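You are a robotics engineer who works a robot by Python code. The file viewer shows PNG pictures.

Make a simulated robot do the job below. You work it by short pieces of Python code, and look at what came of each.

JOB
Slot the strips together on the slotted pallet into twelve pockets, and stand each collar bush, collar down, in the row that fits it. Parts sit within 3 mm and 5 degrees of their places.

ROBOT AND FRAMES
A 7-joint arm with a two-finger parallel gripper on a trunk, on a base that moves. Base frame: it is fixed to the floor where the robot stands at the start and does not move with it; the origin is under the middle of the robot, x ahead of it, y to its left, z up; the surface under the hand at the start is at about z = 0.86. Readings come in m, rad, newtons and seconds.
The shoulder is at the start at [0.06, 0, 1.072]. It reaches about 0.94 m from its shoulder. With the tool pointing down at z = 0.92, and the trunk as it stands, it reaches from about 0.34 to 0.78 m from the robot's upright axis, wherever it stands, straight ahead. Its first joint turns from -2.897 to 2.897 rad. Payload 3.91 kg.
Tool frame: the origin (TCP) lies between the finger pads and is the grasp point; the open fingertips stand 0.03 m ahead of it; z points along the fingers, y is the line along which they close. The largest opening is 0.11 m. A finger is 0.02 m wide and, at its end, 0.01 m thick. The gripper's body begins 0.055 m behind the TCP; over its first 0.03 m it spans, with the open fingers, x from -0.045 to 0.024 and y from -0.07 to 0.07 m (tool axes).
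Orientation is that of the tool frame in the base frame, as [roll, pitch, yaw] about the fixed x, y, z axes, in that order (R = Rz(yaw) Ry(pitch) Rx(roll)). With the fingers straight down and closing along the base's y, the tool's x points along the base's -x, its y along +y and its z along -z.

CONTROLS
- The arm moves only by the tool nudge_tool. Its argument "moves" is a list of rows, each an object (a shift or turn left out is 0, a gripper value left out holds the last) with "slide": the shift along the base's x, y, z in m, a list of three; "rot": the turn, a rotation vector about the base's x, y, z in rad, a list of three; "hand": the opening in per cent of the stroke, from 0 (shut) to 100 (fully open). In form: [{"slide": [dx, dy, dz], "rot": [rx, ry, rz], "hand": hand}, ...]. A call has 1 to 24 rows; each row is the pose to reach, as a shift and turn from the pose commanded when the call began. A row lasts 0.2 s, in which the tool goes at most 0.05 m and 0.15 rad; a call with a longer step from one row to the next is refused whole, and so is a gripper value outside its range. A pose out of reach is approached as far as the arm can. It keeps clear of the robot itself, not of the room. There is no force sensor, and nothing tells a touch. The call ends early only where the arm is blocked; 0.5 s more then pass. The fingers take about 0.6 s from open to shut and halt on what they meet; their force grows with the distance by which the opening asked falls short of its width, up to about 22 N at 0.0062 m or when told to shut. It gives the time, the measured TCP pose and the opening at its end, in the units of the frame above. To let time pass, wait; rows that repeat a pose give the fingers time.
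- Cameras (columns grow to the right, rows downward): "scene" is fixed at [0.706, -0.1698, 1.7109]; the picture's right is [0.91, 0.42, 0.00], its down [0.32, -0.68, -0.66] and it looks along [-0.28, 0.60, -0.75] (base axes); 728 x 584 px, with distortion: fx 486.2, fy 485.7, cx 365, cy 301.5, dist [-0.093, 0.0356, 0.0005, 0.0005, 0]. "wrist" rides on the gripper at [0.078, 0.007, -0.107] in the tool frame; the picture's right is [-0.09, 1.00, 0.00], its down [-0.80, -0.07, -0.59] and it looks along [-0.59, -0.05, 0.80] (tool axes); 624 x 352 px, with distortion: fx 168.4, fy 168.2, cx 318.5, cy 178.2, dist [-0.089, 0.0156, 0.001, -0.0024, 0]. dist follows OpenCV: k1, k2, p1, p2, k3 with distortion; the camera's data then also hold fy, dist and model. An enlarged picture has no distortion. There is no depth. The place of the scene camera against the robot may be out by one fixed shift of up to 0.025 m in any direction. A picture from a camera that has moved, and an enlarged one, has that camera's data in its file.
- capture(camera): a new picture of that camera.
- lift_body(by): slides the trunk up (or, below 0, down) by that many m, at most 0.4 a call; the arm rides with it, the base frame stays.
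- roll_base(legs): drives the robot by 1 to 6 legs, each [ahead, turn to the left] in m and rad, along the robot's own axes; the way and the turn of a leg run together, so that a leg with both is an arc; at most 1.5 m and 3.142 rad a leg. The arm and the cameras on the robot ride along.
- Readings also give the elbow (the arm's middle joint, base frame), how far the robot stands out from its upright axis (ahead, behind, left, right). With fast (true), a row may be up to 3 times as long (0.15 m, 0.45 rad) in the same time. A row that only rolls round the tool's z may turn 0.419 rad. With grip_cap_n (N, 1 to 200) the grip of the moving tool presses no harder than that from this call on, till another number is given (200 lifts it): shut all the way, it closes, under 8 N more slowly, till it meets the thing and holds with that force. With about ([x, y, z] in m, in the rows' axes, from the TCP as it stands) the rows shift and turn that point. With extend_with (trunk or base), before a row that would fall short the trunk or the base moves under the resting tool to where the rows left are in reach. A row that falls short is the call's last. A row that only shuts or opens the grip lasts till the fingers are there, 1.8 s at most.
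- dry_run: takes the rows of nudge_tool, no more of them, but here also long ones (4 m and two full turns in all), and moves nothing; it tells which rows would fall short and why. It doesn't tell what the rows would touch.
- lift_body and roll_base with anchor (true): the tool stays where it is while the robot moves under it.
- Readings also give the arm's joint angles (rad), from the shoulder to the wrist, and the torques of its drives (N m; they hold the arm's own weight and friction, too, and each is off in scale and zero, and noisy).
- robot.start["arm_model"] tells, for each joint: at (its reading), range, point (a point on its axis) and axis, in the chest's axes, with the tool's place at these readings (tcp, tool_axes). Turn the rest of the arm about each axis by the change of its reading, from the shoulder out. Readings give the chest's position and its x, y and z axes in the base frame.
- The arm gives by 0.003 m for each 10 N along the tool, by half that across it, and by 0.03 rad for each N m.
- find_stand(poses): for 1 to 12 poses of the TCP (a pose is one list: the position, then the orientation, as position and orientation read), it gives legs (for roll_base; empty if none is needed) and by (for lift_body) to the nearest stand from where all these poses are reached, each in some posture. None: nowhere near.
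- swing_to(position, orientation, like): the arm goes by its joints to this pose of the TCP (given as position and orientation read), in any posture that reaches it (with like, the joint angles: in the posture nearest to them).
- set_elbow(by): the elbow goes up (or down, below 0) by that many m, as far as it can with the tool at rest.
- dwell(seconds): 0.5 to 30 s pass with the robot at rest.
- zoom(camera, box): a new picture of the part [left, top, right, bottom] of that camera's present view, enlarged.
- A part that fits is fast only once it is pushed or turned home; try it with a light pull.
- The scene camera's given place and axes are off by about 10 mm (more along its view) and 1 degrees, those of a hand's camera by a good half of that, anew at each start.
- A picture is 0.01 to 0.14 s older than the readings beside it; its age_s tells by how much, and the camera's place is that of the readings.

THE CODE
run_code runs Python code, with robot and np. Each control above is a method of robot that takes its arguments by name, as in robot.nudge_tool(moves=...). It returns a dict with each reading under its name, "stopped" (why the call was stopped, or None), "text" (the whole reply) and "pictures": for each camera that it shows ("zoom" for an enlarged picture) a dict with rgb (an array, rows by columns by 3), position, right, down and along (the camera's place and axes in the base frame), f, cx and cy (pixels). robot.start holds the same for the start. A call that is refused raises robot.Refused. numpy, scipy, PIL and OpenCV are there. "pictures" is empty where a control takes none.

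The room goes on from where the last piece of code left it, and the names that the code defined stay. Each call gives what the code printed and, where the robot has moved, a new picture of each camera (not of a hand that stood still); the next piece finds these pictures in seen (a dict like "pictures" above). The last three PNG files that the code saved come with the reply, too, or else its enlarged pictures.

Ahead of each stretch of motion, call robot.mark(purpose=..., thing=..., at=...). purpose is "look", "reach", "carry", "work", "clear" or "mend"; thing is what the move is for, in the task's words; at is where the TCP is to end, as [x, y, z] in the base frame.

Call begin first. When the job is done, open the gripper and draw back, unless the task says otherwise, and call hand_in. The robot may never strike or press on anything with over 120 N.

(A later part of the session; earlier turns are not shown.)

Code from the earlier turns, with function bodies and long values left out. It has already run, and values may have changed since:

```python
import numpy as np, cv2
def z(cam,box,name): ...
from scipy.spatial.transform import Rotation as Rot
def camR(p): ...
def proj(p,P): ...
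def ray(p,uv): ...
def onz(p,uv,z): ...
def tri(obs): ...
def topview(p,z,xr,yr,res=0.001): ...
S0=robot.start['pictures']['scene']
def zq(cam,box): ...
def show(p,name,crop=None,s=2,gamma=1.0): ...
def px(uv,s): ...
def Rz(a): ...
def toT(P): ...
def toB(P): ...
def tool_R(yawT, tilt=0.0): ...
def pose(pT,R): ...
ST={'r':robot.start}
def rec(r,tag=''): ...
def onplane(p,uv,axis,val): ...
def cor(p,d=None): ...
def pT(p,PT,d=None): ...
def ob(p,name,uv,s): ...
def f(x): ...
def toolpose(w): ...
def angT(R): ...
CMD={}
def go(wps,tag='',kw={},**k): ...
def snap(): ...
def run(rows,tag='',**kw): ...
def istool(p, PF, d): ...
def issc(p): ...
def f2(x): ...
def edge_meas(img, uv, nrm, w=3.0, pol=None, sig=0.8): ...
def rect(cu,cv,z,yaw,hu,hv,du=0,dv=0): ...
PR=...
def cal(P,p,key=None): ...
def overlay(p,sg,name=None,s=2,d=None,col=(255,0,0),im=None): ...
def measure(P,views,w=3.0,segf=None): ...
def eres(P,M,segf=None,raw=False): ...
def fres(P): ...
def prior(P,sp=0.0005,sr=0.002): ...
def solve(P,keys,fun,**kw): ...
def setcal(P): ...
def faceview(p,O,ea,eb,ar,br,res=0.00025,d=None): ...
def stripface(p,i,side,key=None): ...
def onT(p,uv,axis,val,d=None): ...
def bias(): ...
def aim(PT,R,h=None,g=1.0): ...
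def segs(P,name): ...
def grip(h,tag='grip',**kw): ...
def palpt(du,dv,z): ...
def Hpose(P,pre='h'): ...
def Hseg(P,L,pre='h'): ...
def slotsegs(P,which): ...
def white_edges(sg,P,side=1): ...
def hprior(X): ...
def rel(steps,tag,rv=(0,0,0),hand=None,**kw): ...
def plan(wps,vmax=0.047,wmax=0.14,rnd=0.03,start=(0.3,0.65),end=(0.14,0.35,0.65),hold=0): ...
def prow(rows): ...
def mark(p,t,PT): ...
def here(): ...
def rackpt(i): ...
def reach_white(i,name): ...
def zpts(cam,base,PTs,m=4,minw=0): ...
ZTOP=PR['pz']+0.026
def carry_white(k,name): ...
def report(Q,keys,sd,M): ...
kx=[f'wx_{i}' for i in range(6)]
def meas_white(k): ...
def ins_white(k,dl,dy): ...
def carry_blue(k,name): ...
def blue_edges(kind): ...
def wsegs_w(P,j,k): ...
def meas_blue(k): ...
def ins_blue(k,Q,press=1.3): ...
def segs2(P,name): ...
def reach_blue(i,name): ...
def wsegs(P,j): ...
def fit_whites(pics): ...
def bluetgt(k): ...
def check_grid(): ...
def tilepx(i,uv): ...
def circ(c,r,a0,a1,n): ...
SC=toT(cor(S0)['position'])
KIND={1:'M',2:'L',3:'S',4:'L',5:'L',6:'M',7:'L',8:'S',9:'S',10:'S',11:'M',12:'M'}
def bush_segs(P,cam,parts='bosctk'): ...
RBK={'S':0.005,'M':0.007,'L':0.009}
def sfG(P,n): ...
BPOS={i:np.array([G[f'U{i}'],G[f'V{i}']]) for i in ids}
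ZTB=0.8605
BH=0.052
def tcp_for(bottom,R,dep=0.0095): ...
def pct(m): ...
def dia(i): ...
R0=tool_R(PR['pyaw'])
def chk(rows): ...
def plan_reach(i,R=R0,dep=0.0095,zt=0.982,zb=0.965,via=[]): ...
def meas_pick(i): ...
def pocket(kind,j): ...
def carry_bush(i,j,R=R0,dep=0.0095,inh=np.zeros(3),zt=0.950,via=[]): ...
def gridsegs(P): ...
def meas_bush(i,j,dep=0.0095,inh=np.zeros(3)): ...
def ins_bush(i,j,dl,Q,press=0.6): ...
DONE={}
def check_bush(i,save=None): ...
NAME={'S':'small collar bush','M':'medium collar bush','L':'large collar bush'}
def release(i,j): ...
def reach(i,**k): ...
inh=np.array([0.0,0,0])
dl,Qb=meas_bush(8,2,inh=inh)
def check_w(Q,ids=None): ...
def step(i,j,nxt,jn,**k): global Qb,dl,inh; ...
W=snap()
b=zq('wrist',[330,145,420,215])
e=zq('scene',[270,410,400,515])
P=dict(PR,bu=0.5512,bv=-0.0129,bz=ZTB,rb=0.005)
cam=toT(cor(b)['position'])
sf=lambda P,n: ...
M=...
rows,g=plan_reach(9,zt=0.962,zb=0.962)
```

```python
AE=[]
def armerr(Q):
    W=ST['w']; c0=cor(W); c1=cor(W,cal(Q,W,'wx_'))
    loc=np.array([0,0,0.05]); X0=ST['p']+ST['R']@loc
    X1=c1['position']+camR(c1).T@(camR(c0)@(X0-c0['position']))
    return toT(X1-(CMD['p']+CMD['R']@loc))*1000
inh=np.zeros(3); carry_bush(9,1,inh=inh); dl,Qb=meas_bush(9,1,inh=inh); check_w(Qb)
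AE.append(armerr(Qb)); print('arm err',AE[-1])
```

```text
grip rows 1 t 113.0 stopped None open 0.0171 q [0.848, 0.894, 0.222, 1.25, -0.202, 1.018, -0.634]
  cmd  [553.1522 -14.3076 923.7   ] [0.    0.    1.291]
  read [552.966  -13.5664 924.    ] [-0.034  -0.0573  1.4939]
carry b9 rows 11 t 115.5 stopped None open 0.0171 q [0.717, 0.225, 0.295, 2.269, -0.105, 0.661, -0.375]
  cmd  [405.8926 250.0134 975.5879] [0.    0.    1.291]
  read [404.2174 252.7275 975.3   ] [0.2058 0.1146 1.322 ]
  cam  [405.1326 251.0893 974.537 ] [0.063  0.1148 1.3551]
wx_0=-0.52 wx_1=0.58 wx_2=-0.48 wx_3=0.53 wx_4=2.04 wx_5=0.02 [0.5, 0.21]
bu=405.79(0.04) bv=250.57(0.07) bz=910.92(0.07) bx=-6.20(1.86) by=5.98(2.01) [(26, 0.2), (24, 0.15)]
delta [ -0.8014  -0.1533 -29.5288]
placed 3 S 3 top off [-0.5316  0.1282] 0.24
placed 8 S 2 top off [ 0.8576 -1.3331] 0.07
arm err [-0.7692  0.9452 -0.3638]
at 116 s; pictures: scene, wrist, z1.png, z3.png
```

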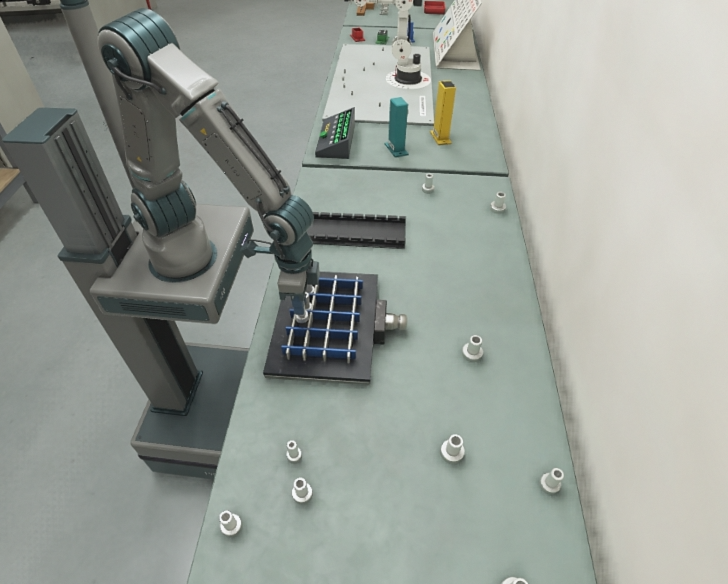

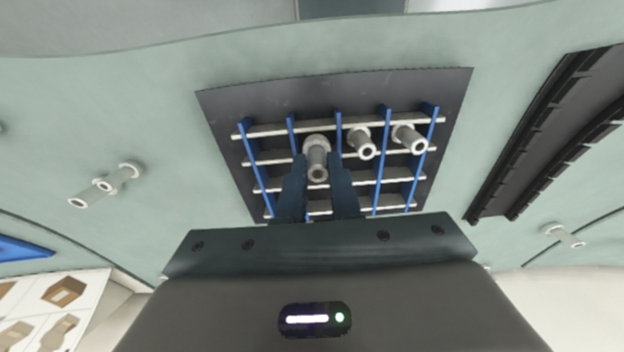

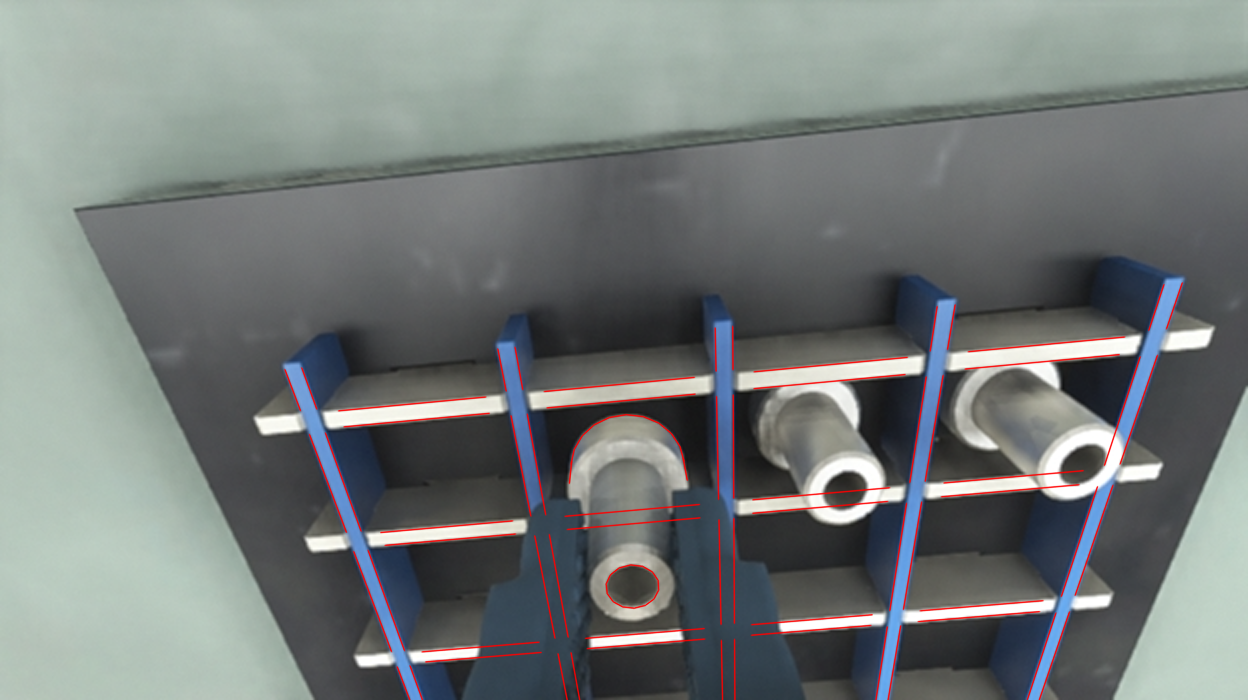

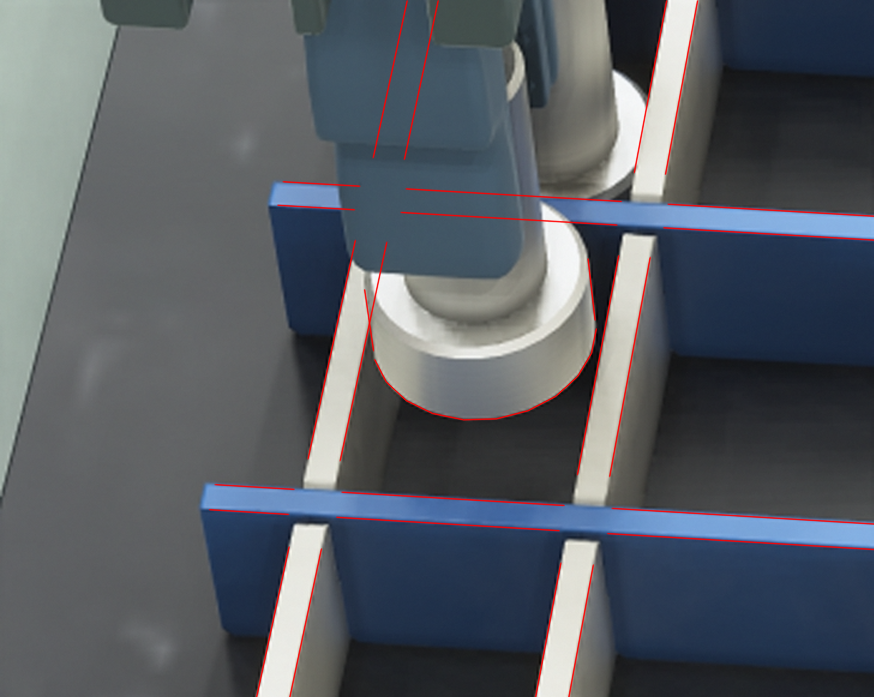

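```python
AEM=np.array([-1.1,0.5])
def locate(i):
    t=np.r_[BPOS[i],ZTB]; e=zpts('scene',S0,[t+[-0.035,0.03,0.06],t+[0.035,0.03,0.06],t+[-0.035,-0.035,0.0],t+[0.035,-0.035,0.0]],1)
    P=dict(PR,bu=t[0]+0.0003,bv=t[1]-0.0013,bz=ZTB,rb=RBK[KIND[i]]); sf=lambda P,n:bush_segs(P,SC,'bc')
    try:
        for w in (10,5,3):
            M=measure(P,[(e,None,['b'])],w,sf); solve(P,['bu','bv'],lambda X:np.concatenate(eres(X,M,sf))*0.3)
        rs=eres(P,M,sf,raw=True)[0]; d=np.array([P['bu']-0.0003,P['bv']+0.0013])-BPOS[i]
        print('locate',i,d*1000,len(rs),np.median(np.abs(rs)))
        good=np.linalg.norm(d)<0.002 and len(rs)>=18 and np.median(np.abs(rs))<0.8
    except Exception as ex: print('locate failed',ex); good=False
    if not good: overlay(e,sf(P,''),'z2.png',1)
    return good
def put(i,j):
    ae=armerr(Qb); AE.append(ae); d=dl.copy(); d[:2]+=0.7*(ae[:2]-AEM); print('arm err',ae,'use',d)
    return ins_bush(i,j,d,Qb)
def step(i,j,nxt,jn,**k):
    global dl,Qb,inh
    if not put(i,j): print('CHECK SEAT'); return
    release(i,j)
    if not locate(nxt): print('CHECK PLACE'); return
    o=reach(nxt,**k)
    if abs(o[0])>0.004 or abs(o[1])>0.0035: print('CHECK PICK'); return
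    inh=np.array([-0.6*o[0],0,0]); carry_bush(nxt,jn,inh=inh); dl,Qb=meas_bush(nxt,jn,inh=inh); check_w(Qb)
step(9,1,10,0)
```

```text
arm err [-0.7692  0.9452 -0.3638] use [ -0.5698   0.1583 -29.5288]
ins rows 5 t 116.9 stopped None open 0.0171 q [0.73, 0.297, 0.312, 2.295, -0.166, 0.572, -0.321]
  cmd  [405.3227 250.1717 945.4591] [0.    0.    1.291]
  read [403.6374 250.3794 946.2   ] [0.2058 0.1146 1.322 ]
slip z,v [ 0.0542 -0.0235] went -29.099999999999902 asked -30.12876179219677 [0.05, -10.27, 0.92, -5.0, -0.03, -0.17, -0.03]
open rows 1 t 117.5 stopped None open 0.0262 q [0.73, 0.298, 0.312, 2.295, -0.166, 0.569, -0.321]
  cmd  [405.3227 250.1717 945.4591] [0.    0.    1.291]
  read [404.4475 252.2107 944.6   ] [0.2058 0.1146 1.322 ]
locate 10 [-0.0754  0.0855] 26 0.4537896941660663
reach b10 rows 11 t 120.1 stopped None open 0.0311 q [1.028, 0.749, 0.206, 1.546, -0.19, 0.866, -0.785]
  cmd  [439.0604 -38.9767 923.7   ] [0.    0.    1.291]
  read [436.7375 -38.1464 922.2   ] [-0.2631  0.1719  1.4939]
  cam  [437.2596 -38.306  923.3098] [-0.327   0.171   1.5499]
bush seen at 437.99094851914924 -38.416255322569945 map [438.1604 -38.5767] in tool [-0.7887 -0.0142 20.3079] res 0.4242202079601395
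grip rows 1 t 120.6 stopped None open 0.017 q [1.026, 0.749, 0.206, 1.546, -0.19, 0.866, -0.785]
  cmd  [439.0604 -38.9767 923.7   ] [0.    0.    1.291]
  read [436.7733 -38.053  922.2   ] [-0.2631  0.1719  1.4939]
carry b10 rows 10 t 122.9 stopped None open 0.017 q [0.812, 0.279, 0.279, 2.192, -0.122, 0.686, -0.48]
  cmd  [406.6294 200.0134 975.5879] [0.    0.    1.291]
  read [405.2055 202.0044 974.8   ] [0.0913 0.1146 1.5512]
  cam  [405.6365 202.1316 974.0381] [0.0491 0.1152 1.5858]
wx_0=-1.66 wx_1=1.00 wx_2=-0.56 wx_3=0.30 wx_4=0.33 wx_5=0.94 [0.53, 0.25]
bu=406.84(0.04) bv=200.93(0.08) bz=912.49(0.09) bx=9.39(2.07) by=-8.11(2.30) [(26, 0.44), (24, 0.2)]
delta [ -0.633   -0.5167 -31.0992]
placed 3 S 3 top off [-0.4877  0.1966] 0.2
placed 8 S 2 top off [ 0.8046 -1.3408] 0.14
placed 9 S 1 top off [0.1717 0.1438] 0.06
at 123 s; pictures: scene, wrist, z1.png, z3.png
```

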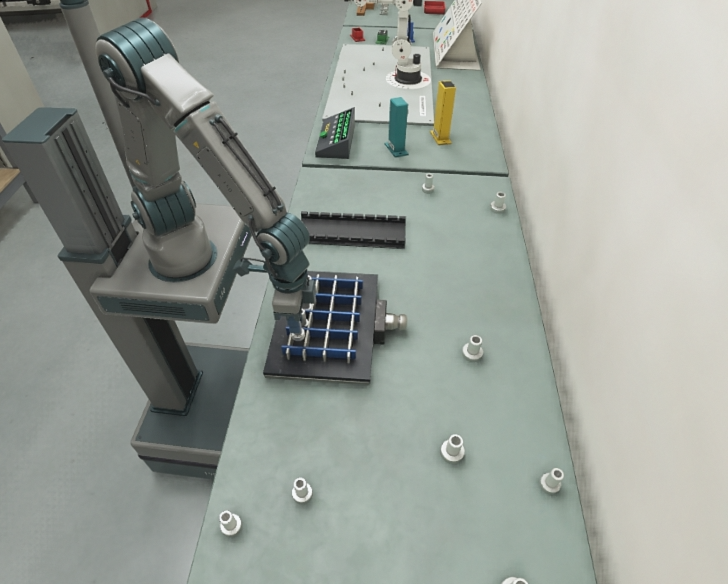

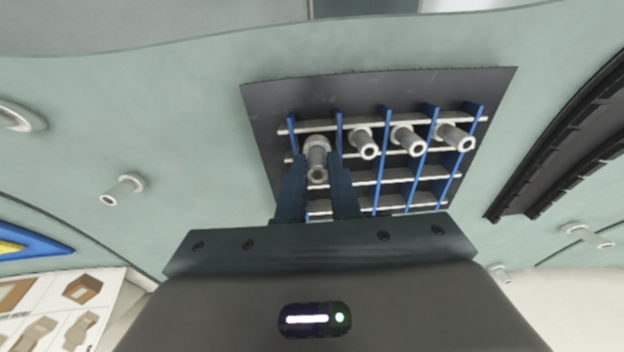

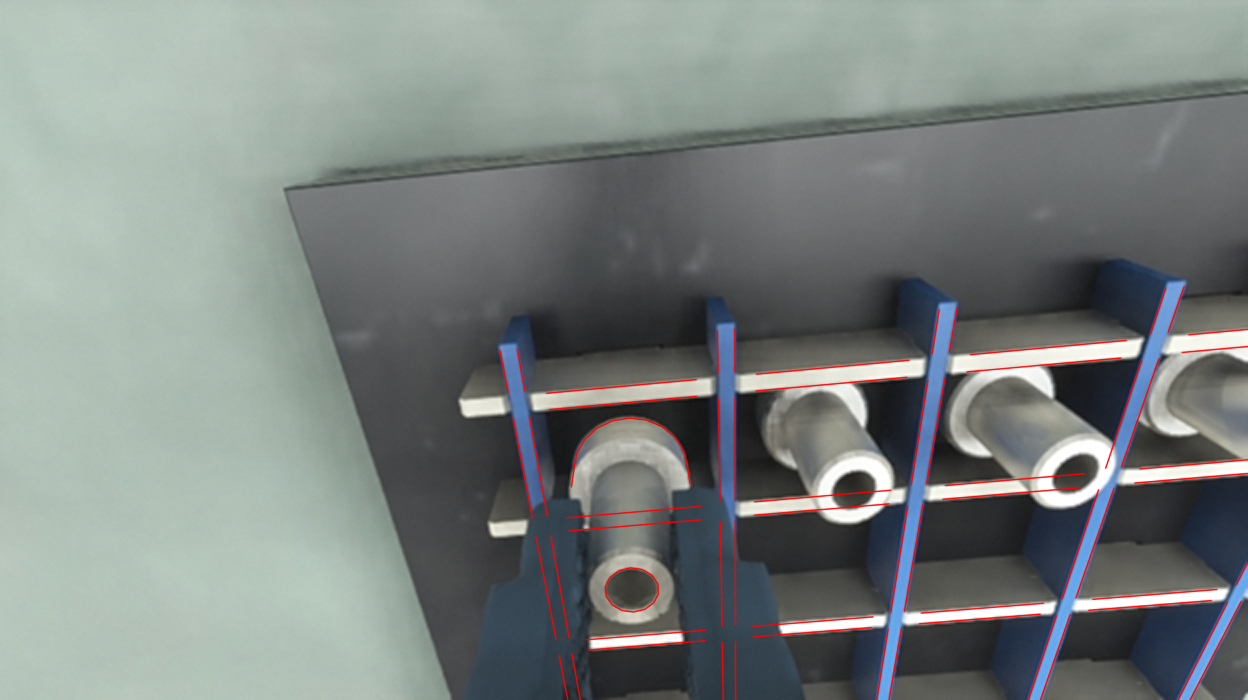

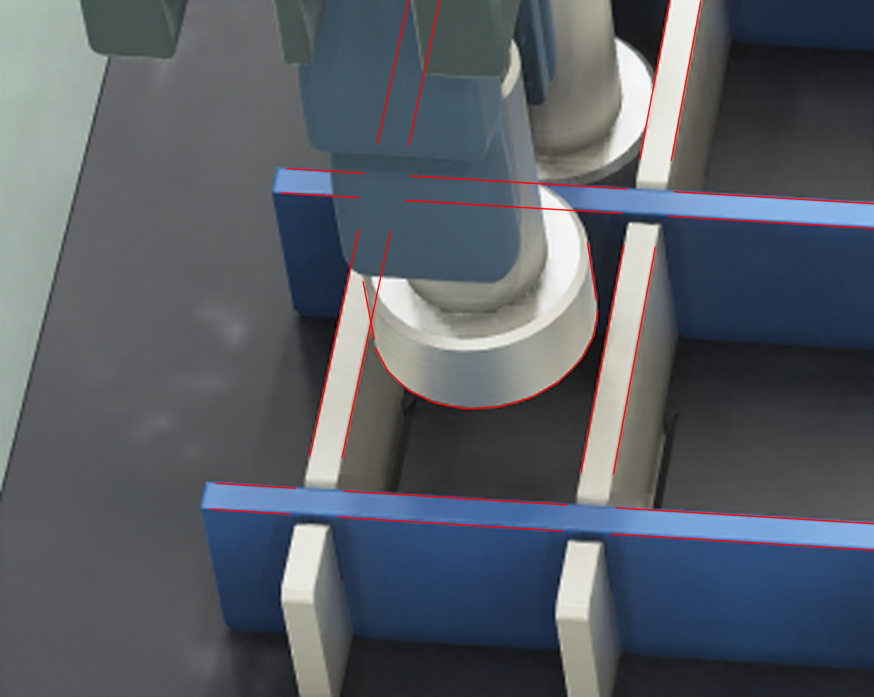

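```python
step(10,0,11,2)
```

```text
arm err [-0.7586  0.555  -0.53  ] use [ -0.3941  -0.4782 -31.0992]
ins rows 5 t 124.2 stopped None open 0.017 q [0.829, 0.349, 0.3, 2.217, -0.185, 0.599, -0.426]
  cmd  [406.2354 199.5351 943.8887] [0.    0.    1.291]
  read [405.0272 200.1448 945.1   ] [-0.034   0.1146  1.5512]
slip z,v [0.0809 0.0228] went -29.69999999999995 asked -31.69915291979071 [0.9, -10.42, 0.63, -5.33, -0.04, -0.16, 0.0]
open rows 1 t 124.8 stopped None open 0.0264 q [0.829, 0.351, 0.3, 2.218, -0.183, 0.597, -0.428]
  cmd  [406.2354 199.5351 943.8887] [0.    0.    1.291]
  read [405.0272 200.1448 944.    ] [-0.034   0.1146  1.5512]
locate 11 [-0.0245  0.1114] 34 0.43053164848877745
reach b11 rows 11 t 127.4 stopped None open 0.0351 q [1.04, 0.925, 0.222, 1.196, -0.215, 1.044, -0.826]
  cmd  [ 465.8344 -107.138   923.7   ] [0.    0.    1.291]
  read [ 466.2393 -105.2777  923.1   ] [-0.2058  0.4011  1.322 ]
  cam  [ 465.0753 -106.3756  922.3035] [-0.2385  0.2412  1.1775]
bush seen at 464.779050780996 -106.66724486220001 map [ 464.9344 -106.738 ] in tool [ 0.2209 -0.2051 19.3057] res 0.6810297679150086
grip rows 1 t 128.0 stopped None open 0.0211 q [1.04, 0.925, 0.222, 1.194, -0.213, 1.045, -0.827]
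  cmd  [ 465.8344 -107.138   923.7   ] [0.    0.    1.291]
  read [ 464.1137 -104.676   924.    ] [-0.2058  0.4011  1.322 ]
carry b11 rows 14 t 131.3 stopped None open 0.0211 q [0.635, 0.271, 0.391, 2.22, -0.164, 0.682, -0.159]
  cmd  [442.8189 300.922  975.5879] [0.    0.    1.291]
  read [441.4762 301.5156 974.9   ] [0.034  0.2865 1.322 ]
  cam  [442.211  301.1089 976.4457] [-0.0079  0.2628  1.365 ]
wx_0=-0.83 wx_1=-1.39 wx_2=0.42 wx_3=-1.90 wx_4=1.04 wx_5=1.06 [0.19, 0.2]
bu=442.11(0.04) bv=300.49(0.07) bz=911.60(0.07) bx=2.03(1.84) by=-1.52(1.86) [(26, 0.09), (28, 0.12)]
delta [ -0.3194   0.8307 -30.2084]
placed 3 S 3 top off [-0.6426  0.1127] 0.17
placed 8 S 2 top off [ 0.6815 -1.4206] 0.23
placed 9 S 1 top off [0.0368 0.0241] 0.26
placed 10 S 0 top off [-0.3773 -1.0544] 0.17
at 131 s; pictures: scene, wrist, z1.png, z3.png
```

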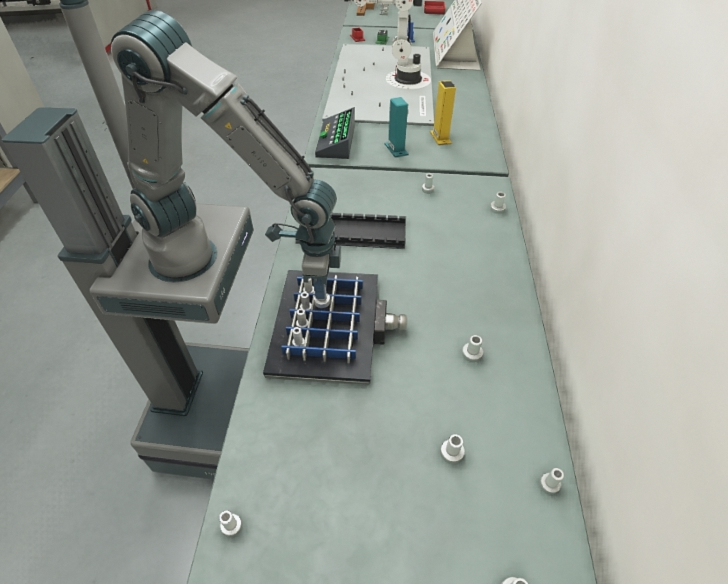

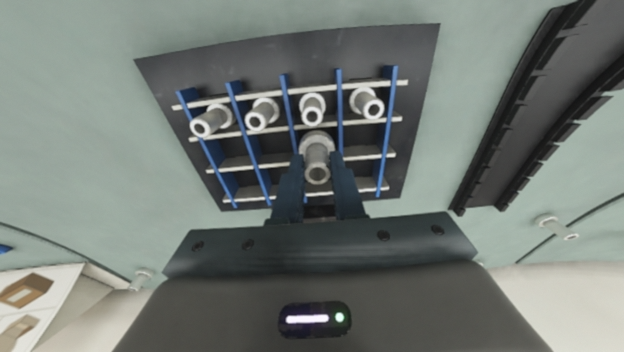

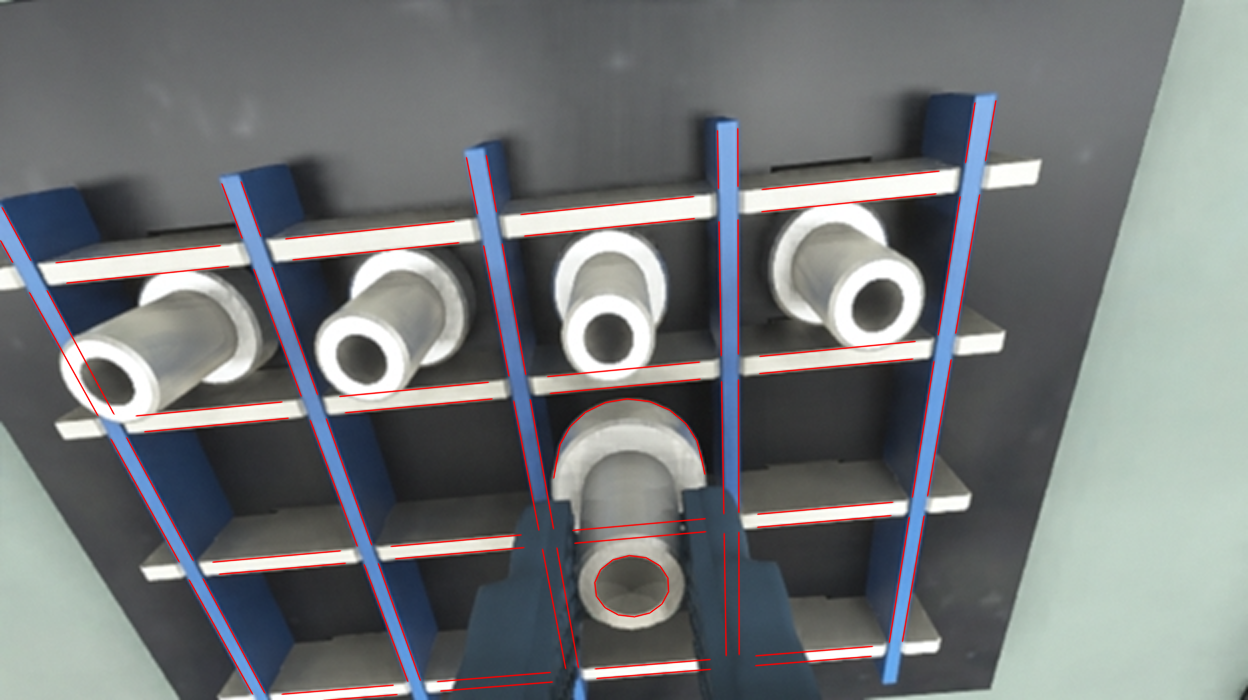

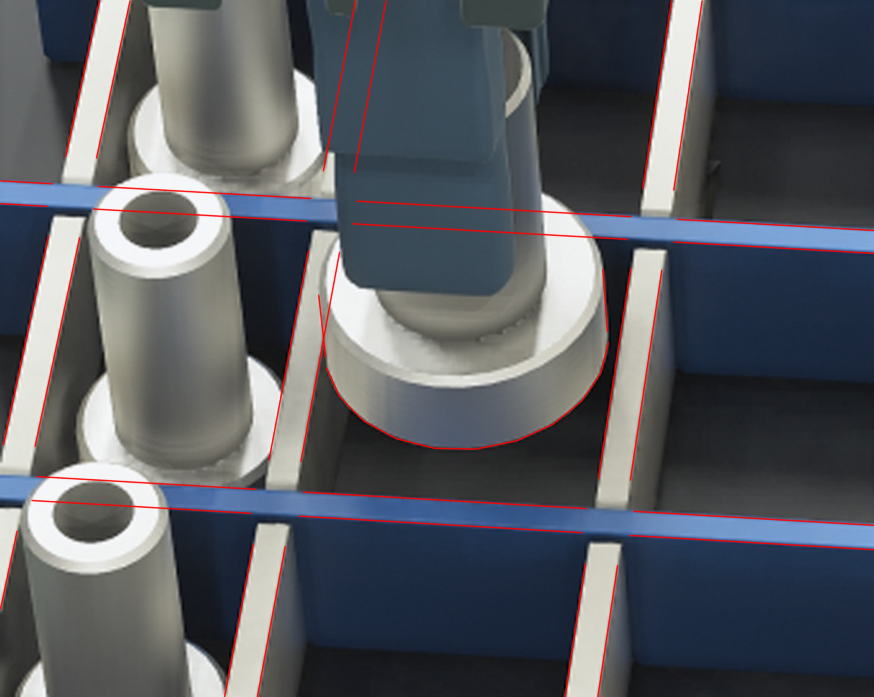

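```python
step(11,2,12,1)
```

```text
arm err [-1.4659 -0.4154 -0.1542] use [ -0.5755   0.1899 -30.2084]
ins rows 5 t 132.5 stopped None open 0.0212 q [0.602, 0.337, 0.361, 2.241, -0.213, 0.599, -0.112]
  cmd  [442.2434 301.112  944.7795] [0.    0.    1.291]
  read [441.877  303.3969 945.9   ] [0.034  0.2865 1.322 ]
slip z,v [0.0826 0.0098] went -29.000000000000025 asked -30.808398638787438 [0.08, -12.72, 1.0, -5.17, -0.05, -0.22, -0.03]
open rows 1 t 133.5 stopped None open 0.0301 q [0.602, 0.339, 0.361, 2.241, -0.211, 0.599, -0.112]
  cmd  [442.2434 301.112  944.7795] [0.    0.    1.291]
  read [441.9129 303.4903 945.8   ] [0.034  0.2865 1.322 ]
locate 12 [-0.1211  0.1003] 34 0.47706749057802417
reach b12 rows 15 t 137.0 stopped None open 0.035 q [1.243, 0.927, 0.225, 1.187, -0.215, 1.049, -1.031]
  cmd  [ 355.4797 -174.814   923.7   ] [0.    0.    1.291]
  read [ 354.7701 -172.7095  923.6   ] [-0.0913  0.2865  1.6658]
  cam  [ 356.1997 -173.5875  923.6383] [-0.1426  0.2805  1.4843]
bush seen at 355.7535215760977 -174.43908350176676 map [ 354.5797 -174.414 ] in tool [ 0.3671 -0.7884 20.6424] res 0.392339227336812
grip rows 1 t 137.5 stopped None open 0.0212 q [1.243, 0.929, 0.225, 1.187, -0.215, 1.051, -1.031]
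  cmd  [ 355.4797 -174.814   923.7   ] [0.    0.    1.291]
  read [ 354.5693 -172.9538  923.7   ] [-0.0913  0.2865  1.4366]
carry b12 rows 14 t 140.8 stopped None open 0.0211 q [0.745, 0.311, 0.391, 2.161, -0.188, 0.707, -0.258]
  cmd  [444.1327 250.922  975.5879] [0.    0.    1.291]
  read [443.1452 252.5663 975.3   ] [-0.1485  0.4011  1.5512]
  cam  [442.5896 251.4217 974.4433] [-0.2171  0.3581  1.4253]
wx_0=-0.56 wx_1=1.22 wx_2=-0.35 wx_3=-0.54 wx_4=2.39 wx_5=-0.23 [0.27, 0.18]
bu=443.62(0.04) bv=250.91(0.07) bz=911.35(0.07) bx=-2.27(1.83) by=0.43(1.89) [(26, 0.15), (28, 0.19)]
delta [ -0.603    0.4144 -29.9641]
placed 3 S 3 top off [-0.5806  0.1331] 0.19
placed 8 S 2 top off [ 0.7686 -1.3507] 0.15
placed 9 S 1 top off [0.0768 0.0553] 0.24
placed 10 S 0 top off [-0.3754 -1.0293] 0.23
placed 11 M 2 top off [1.2646 0.1709] 0.15
at 141 s; pictures: scene, wrist, z1.png, z3.png
```

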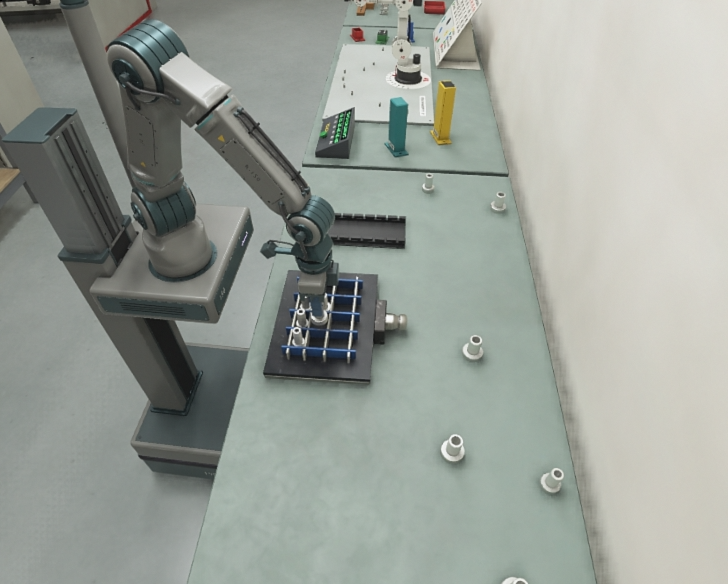

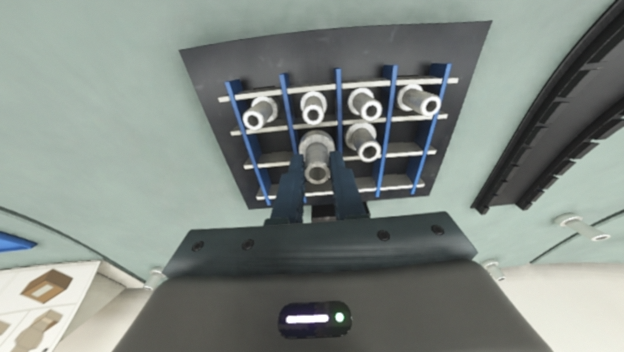

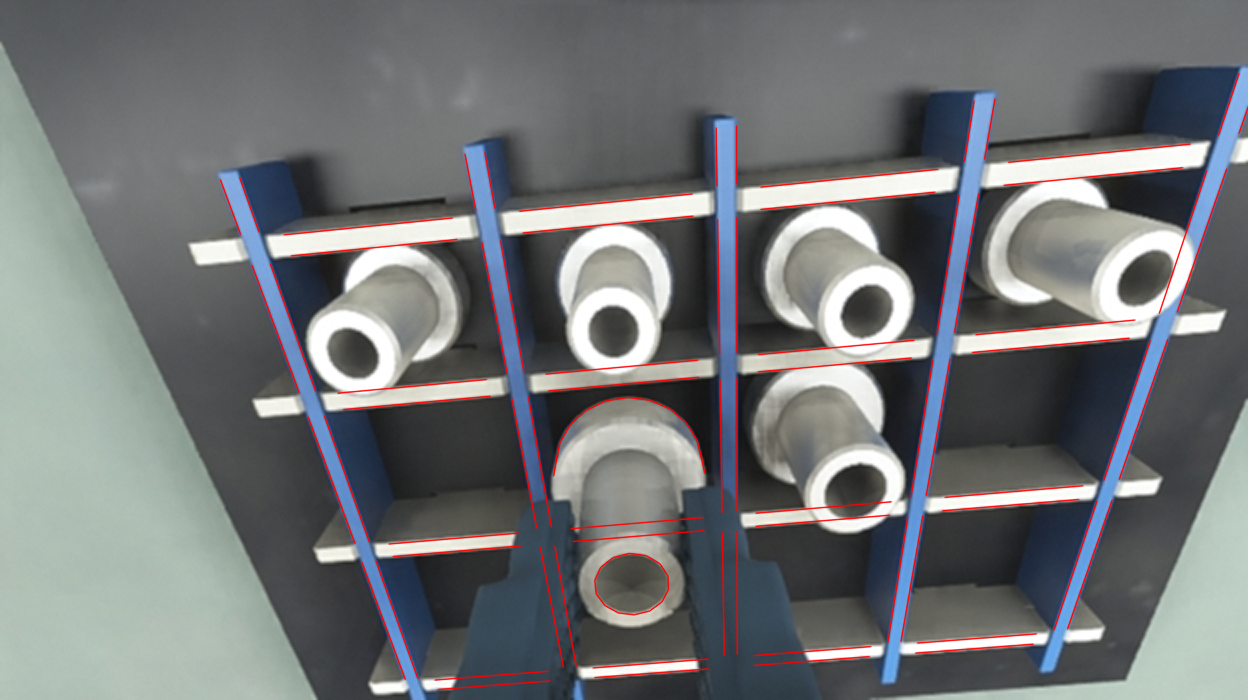

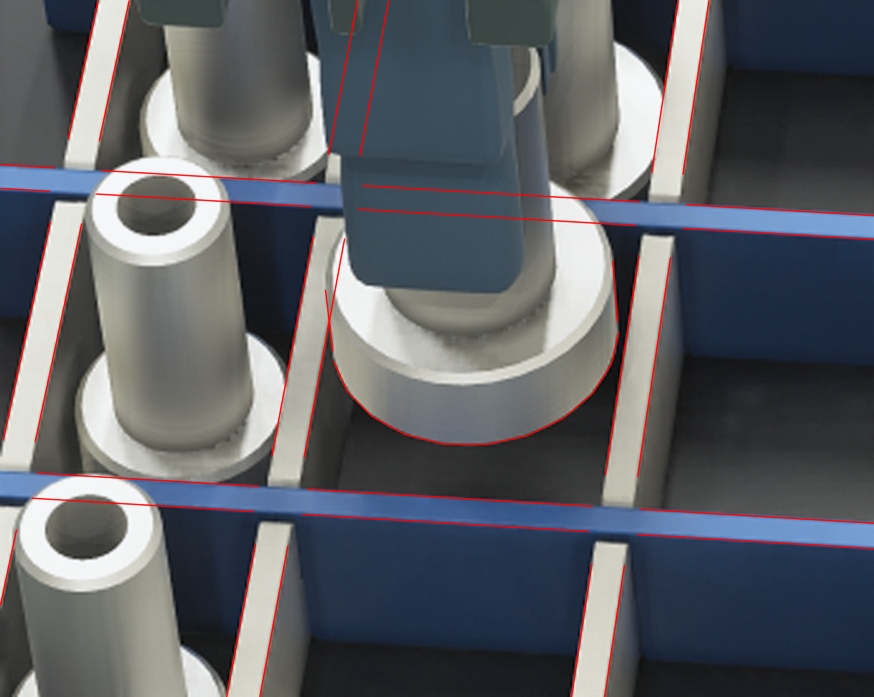

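```python
def fit_cam(save=None):
    W=snap(); Q=dict(PR); [Q.__setitem__(a,0.0) for a in kx]; Q['wx_3']=-0.001;Q['wx_0']=-0.0007
    a=zpts('wrist',W,[palpt(x,y,PR['pz']) for x in (-0.11,0.11) for y in (-0.15,0.15)],6)
    m=zpts('wrist',W,[palpt(x,y,ZTOP) for x in (-0.08,0.07) for y in (-0.11,0.11)],3)
    sf=lambda P,n: gridsegs(P) if n=='grid' else segs2(P,n)
    Vp=[(a,'wx_',['pal']),(m,'wx_',['grid'])]
    for w,V in ((6,Vp[:1]),(4,Vp),(3,Vp),(2,Vp)):
        M=measure(Q,V,w,sf); sd=solve(Q,kx,lambda X:np.concatenate(eres(X,M,sf)+[prior(X,0.001,0.0025)]))
    print(' '.join(f'{k}={Q[k]*1000:.2f}' for k in kx),[round(float(np.median(np.abs(x))),2) for x in eres(Q,M,sf,raw=True)])
    c0=cor(W); c1=cor(W,cal(Q,W,'wx_')); dR=camR(c1).T@camR(c0)
    p=c1['position']+dR@(ST['p']-c0['position']); R=dR@ST['R']; print('  fit ',toT(p)*1000,angT(R))
    if save: overlay(a,sf(Q,'grid')+sf(Q,'pal'),save,2,d=cal(Q,W,'wx_'))
    return p,R,Q
if put(12,1):
    release(12,1)
    c=here(); mark('clear',NAME['M'],[c[0],c[1],0.985])
    go([([c[0],c[1],0.985],R0)],'up',start=(0.4,),end=(0.2,0.5))
    pA,RA,Qc=fit_cam('z1.png'); check_w(Qc); print(toT(ST['r']['chest position']),ST['r']['chest axes'])
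```

```text
arm err [-1.0017  0.0835 -0.0986] use [ -0.5342   0.1228 -29.9641]
ins rows 5 t 142.0 stopped None open 0.0212 q [0.717, 0.37, 0.363, 2.185, -0.229, 0.627, -0.223]
  cmd  [443.5985 251.0448 945.0238] [0.    0.    1.291]
  read [441.9966 252.3645 945.4   ] [-0.1485  0.4011  1.5512]
slip z,v [ 0.0516 -0.0129] went -29.899999999999928 asked -30.564091174305766 [0.69, -11.95, 1.3, -5.73, -0.06, -0.18, 0.0]
open rows 1 t 142.6 stopped None open 0.0303 q [0.719, 0.374, 0.363, 2.185, -0.229, 0.623, -0.223]
  cmd  [443.5985 251.0448 945.0238] [0.    0.    1.291]
  read [442.2767 252.257  944.4   ] [0.0913 0.2865 1.5512]
up rows 3 t 143.6 stopped None open 0.0303 q [0.749, 0.288, 0.391, 2.154, -0.168, 0.733, -0.279]
  cmd  [443.5985 251.0448 985.    ] [0.    0.    1.291]
  read [442.155 251.661 985.2  ] [-0.034   0.2865  1.322 ]
  cam  [442.63   251.2257 984.9978] [-0.1335  0.3098  1.466 ]
wx_0=-1.26 wx_1=0.03 wx_2=-0.22 wx_3=-0.38 wx_4=1.98 wx_5=0.75 [0.19, 0.17]
  fit  [442.4998 250.2242 985.2232] [-0.0189  0.2773  1.4987]
placed 3 S 3 top off [-0.6615  0.0709] 0.34
placed 8 S 2 top off [ 0.7409 -1.3509] 0.19
placed 9 S 1 top off [0.0252 0.0669] 0.27
placed 10 S 0 top off [-0.3977 -1.0179] 0.22
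placed 11 M 2 top off [1.1904 0.1675] 0.19
[0.0203 0.4115 1.0727] [[0.9362, 0.3514, 0.0], [-0.3514, 0.9362, 0.0], [0.0, 0.0, 1.0]]
at 144 s; pictures: scene, wrist, z3.png, z1.png
```

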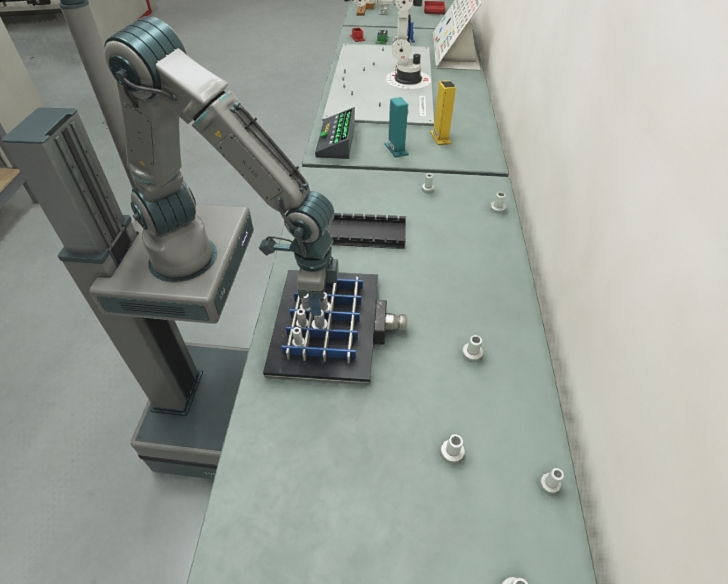

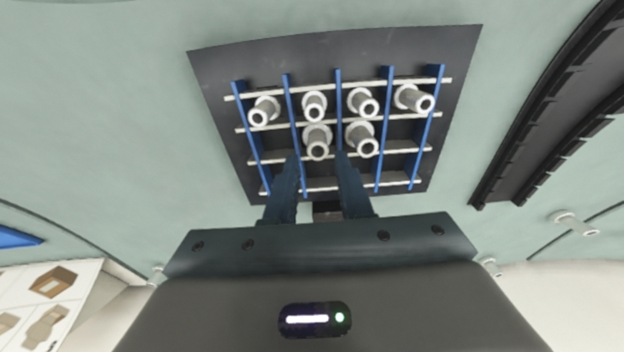

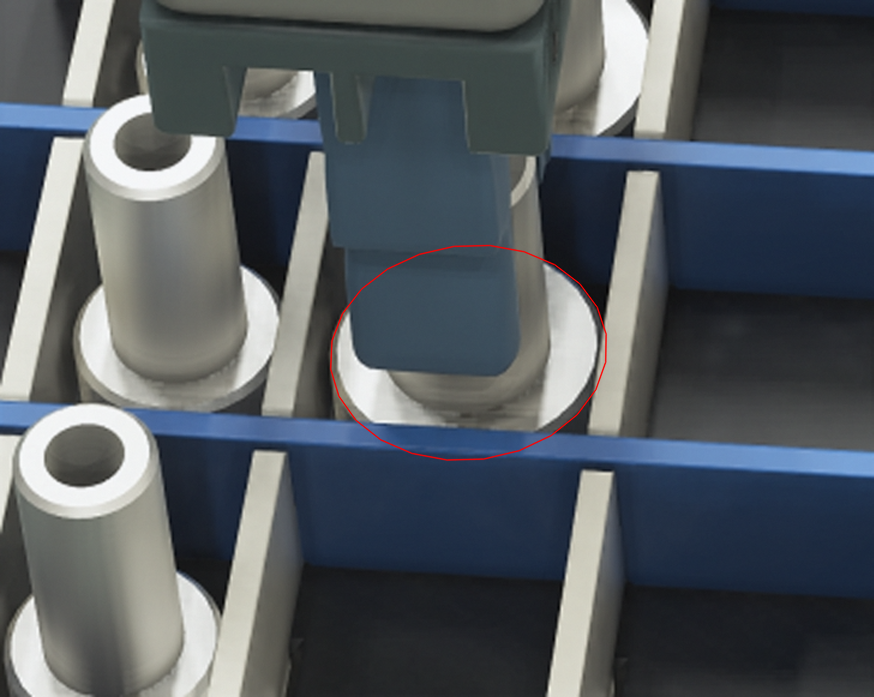

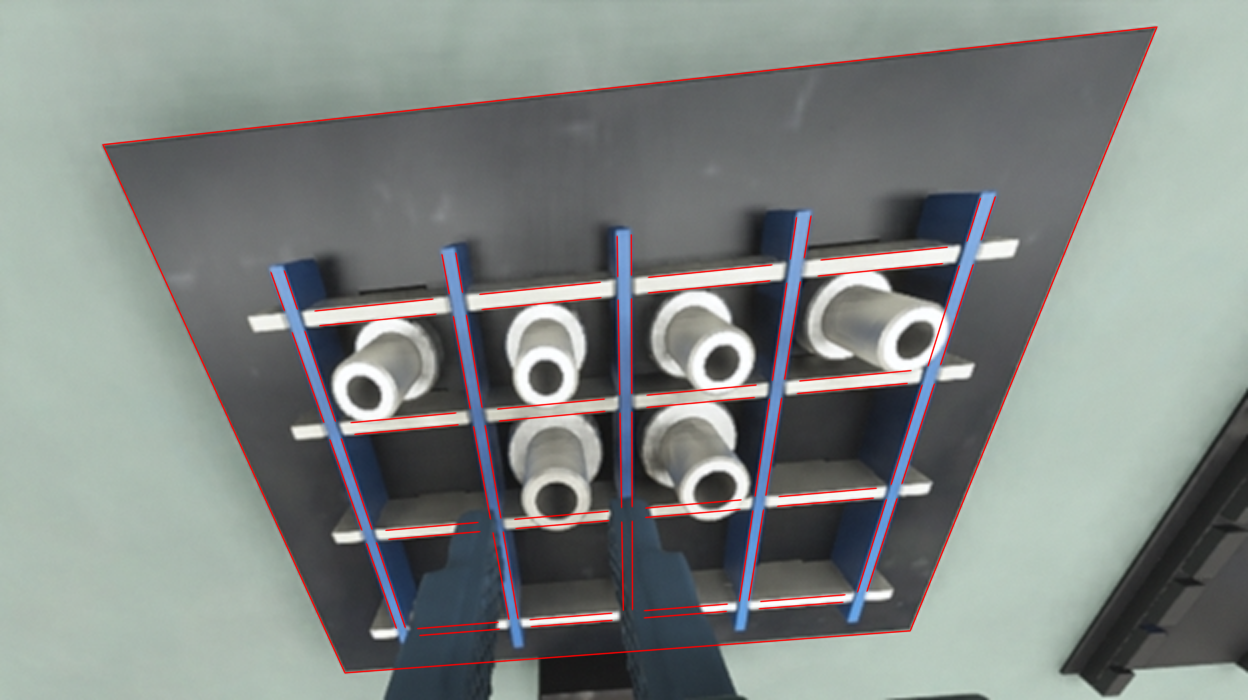

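```python
def resync(pA,RA,pB,RB_):
    dR=RB_@RA.T; yaw=Rot.from_matrix(dR).as_rotvec()[2]; dR=Rz(yaw)
    CMD['p']=pB+dR@(CMD['p']-pA); CMD['R']=dR@CMD['R']; print('cmd now',toT(CMD['p'])*1000,angT(CMD['R']))
mark('reach',NAME['L'],tcp_for(np.r_[BPOS[4],ZTB],R0))
r=rec(robot.roll_base(legs=[[0.063,0.025]]),'roll')
print(toT(r['chest position']),r['chest axes'],r['joint angles'])
pB,RB2,Qc=fit_cam('z1.png'); resync(pA,RA,pB,RB2); check_w(Qc)
print([locate(i) for i in (4,1,2)])
```

```text
roll t 144.8 stopped None pT [510.2318 262.6976 985.2   ] rotT [-0.0913  0.0573  2.8117] open 0.0303
[0.0827 0.4125 1.0735] [[0.9268, 0.3757, -0.0006], [-0.3757, 0.9268, -0.0001], [0.0005, 0.0003, 1.0]] [0.749, 0.288, 0.391, 2.154, -0.166, 0.728, -0.281]
  cam  [507.824  261.5728 984.3426] [-0.1188  0.201   2.9553]
wx_0=-0.18 wx_1=1.56 wx_2=0.45 wx_3=-2.26 wx_4=2.63 wx_5=0.19 [0.18, 0.15]
  fit  [509.5796 261.6601 985.0822] [-0.0026  0.06    3.0349]
cmd now [510.656  262.5099 984.859 ] [-0.      0.      2.8271]
placed 10 S 0 top off [-0.403  -1.0787] 0.27
placed 11 M 2 top off [1.1489 0.1453] 0.27
placed 12 M 1 top off [ 0.1107 -0.3223] 0.44
locate 4 [-0.0581  0.0074] 42 0.5709672561151591
locate 1 [ 0.0021 -0.1125] 28 0.48406958425530544
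locate 2 [-0.0362 -0.0748] 31 0.5464098027080633
[np.True_, np.True_, np.True_]
at 145 s; pictures: scene, wrist, z1.png
```

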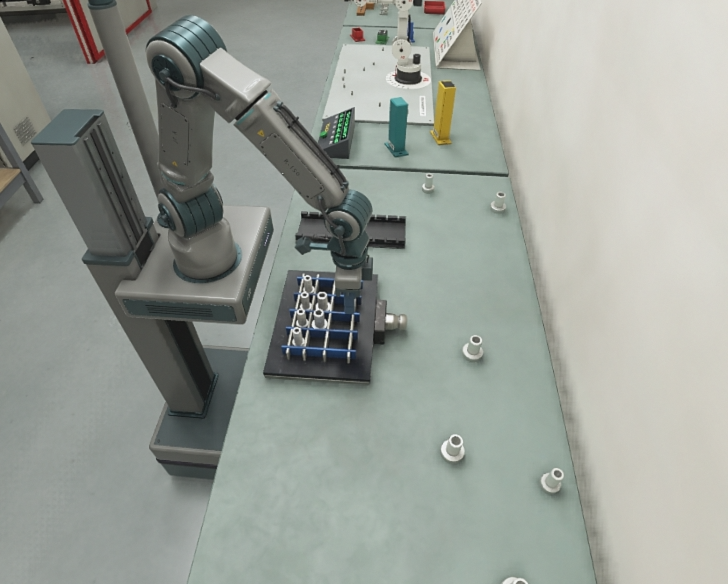

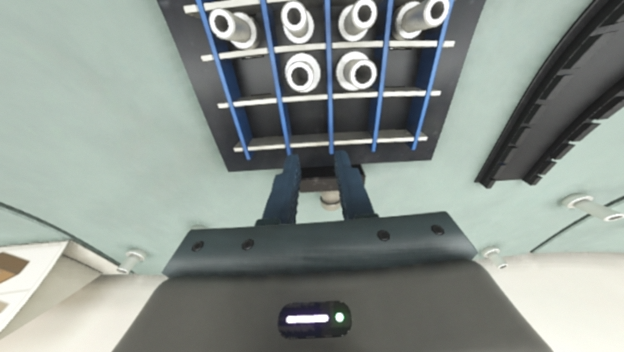

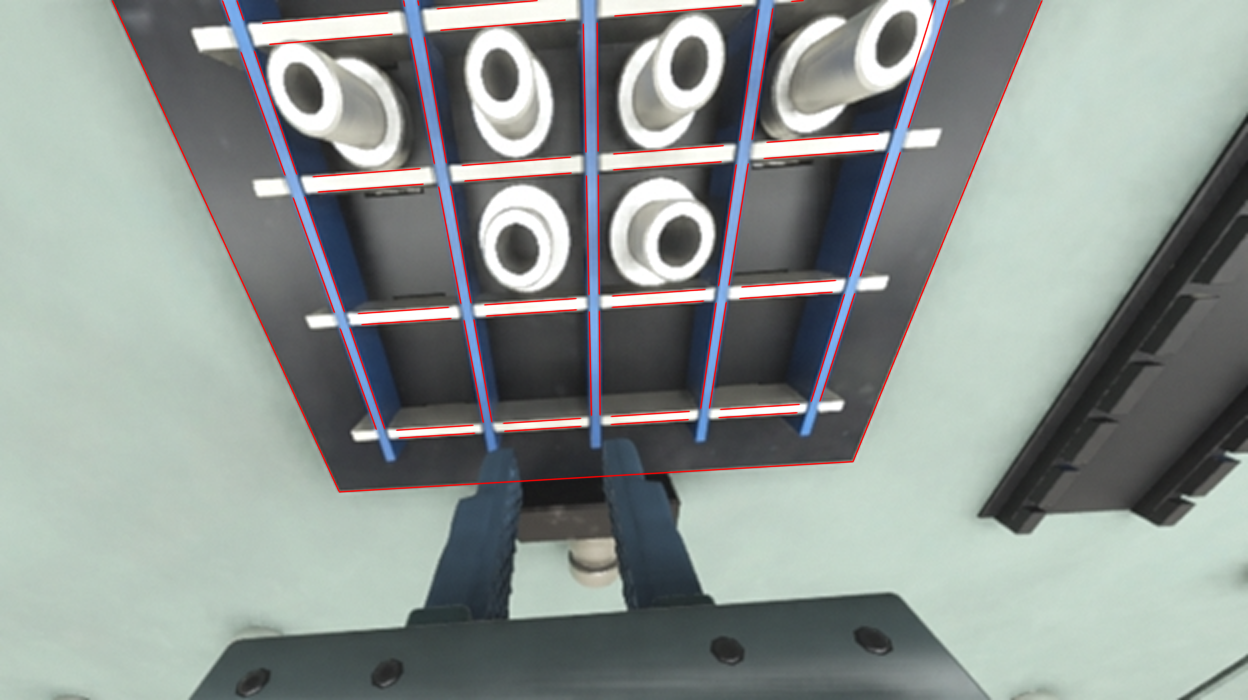

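```python
o=reach(4,zt=here()[2])
if abs(o[0])<0.004 and abs(o[1])<0.0035:
    inh=np.array([-0.6*o[0],0,0]); carry_bush(4,1,inh=inh); dl,Qb=meas_bush(4,1,inh=inh); print('arm err',armerr(Qb),np.array(AE))
```

```text
reach b4 rows 10 t 147.1 stopped None open 0.0394 q [0.442, 0.983, 0.286, 1.089, -0.269, 1.108, -0.162]
  cmd  [777.9661 228.2928 923.7   ] [0.    0.    1.291]
  read [775.9774 228.9193 922.4   ] [-0.0913  0.1146  1.3793]
  cam  [776.9076 230.1243 922.7556] [-0.0185  0.1822  1.4698]
bush seen at 779.0734154661874 230.25401431086422 map [777.0661 228.6928] in tool [-2.2312  0.0805 19.7486] res 1.1208104677557884
grip rows 1 t 147.7 stopped None open 0.0252 q [0.442, 0.983, 0.286, 1.089, -0.269, 1.107, -0.162]
  cmd  [777.9661 228.2928 923.7   ] [0.    0.    1.291]
  read [776.2   228.941 922.2  ] [-0.1485  0.1146  1.3793]
carry b4 rows 11 t 150.4 stopped None open 0.0252 q [0.752, 0.272, 0.335, 2.211, -0.145, 0.681, -0.321]
  cmd  [488.6061 252.0115 975.5879] [0.    0.    1.291]
  read [487.336  251.8845 976.7   ] [-0.0913  0.1146  1.3793]
  cam  [486.0987 251.0021 974.9671] [-0.066  0.178  1.511]
wx_0=-0.48 wx_1=1.91 wx_2=-0.06 wx_3=0.35 wx_4=1.74 wx_5=0.86 [0.37, 0.17]
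bu=487.56(0.03) bv=250.74(0.07) bz=912.58(0.07) bx=3.73(1.88) by=3.32(1.84) [(26, 0.08), (35, 0.24)]
delta [  1.4803   1.673  -31.1949]
arm err [-1.2194 -1.3266  0.5338] [[-0.7692  0.9452 -0.3638]
 [-0.7692  0.9452 -0.3638]
 [-0.7586  0.555  -0.53  ]
 [-1.4659 -0.4154 -0.1542]
 [-1.0017  0.0835 -0.0986]]
at 150 s; pictures: scene, wrist, z1.png, z3.png
```

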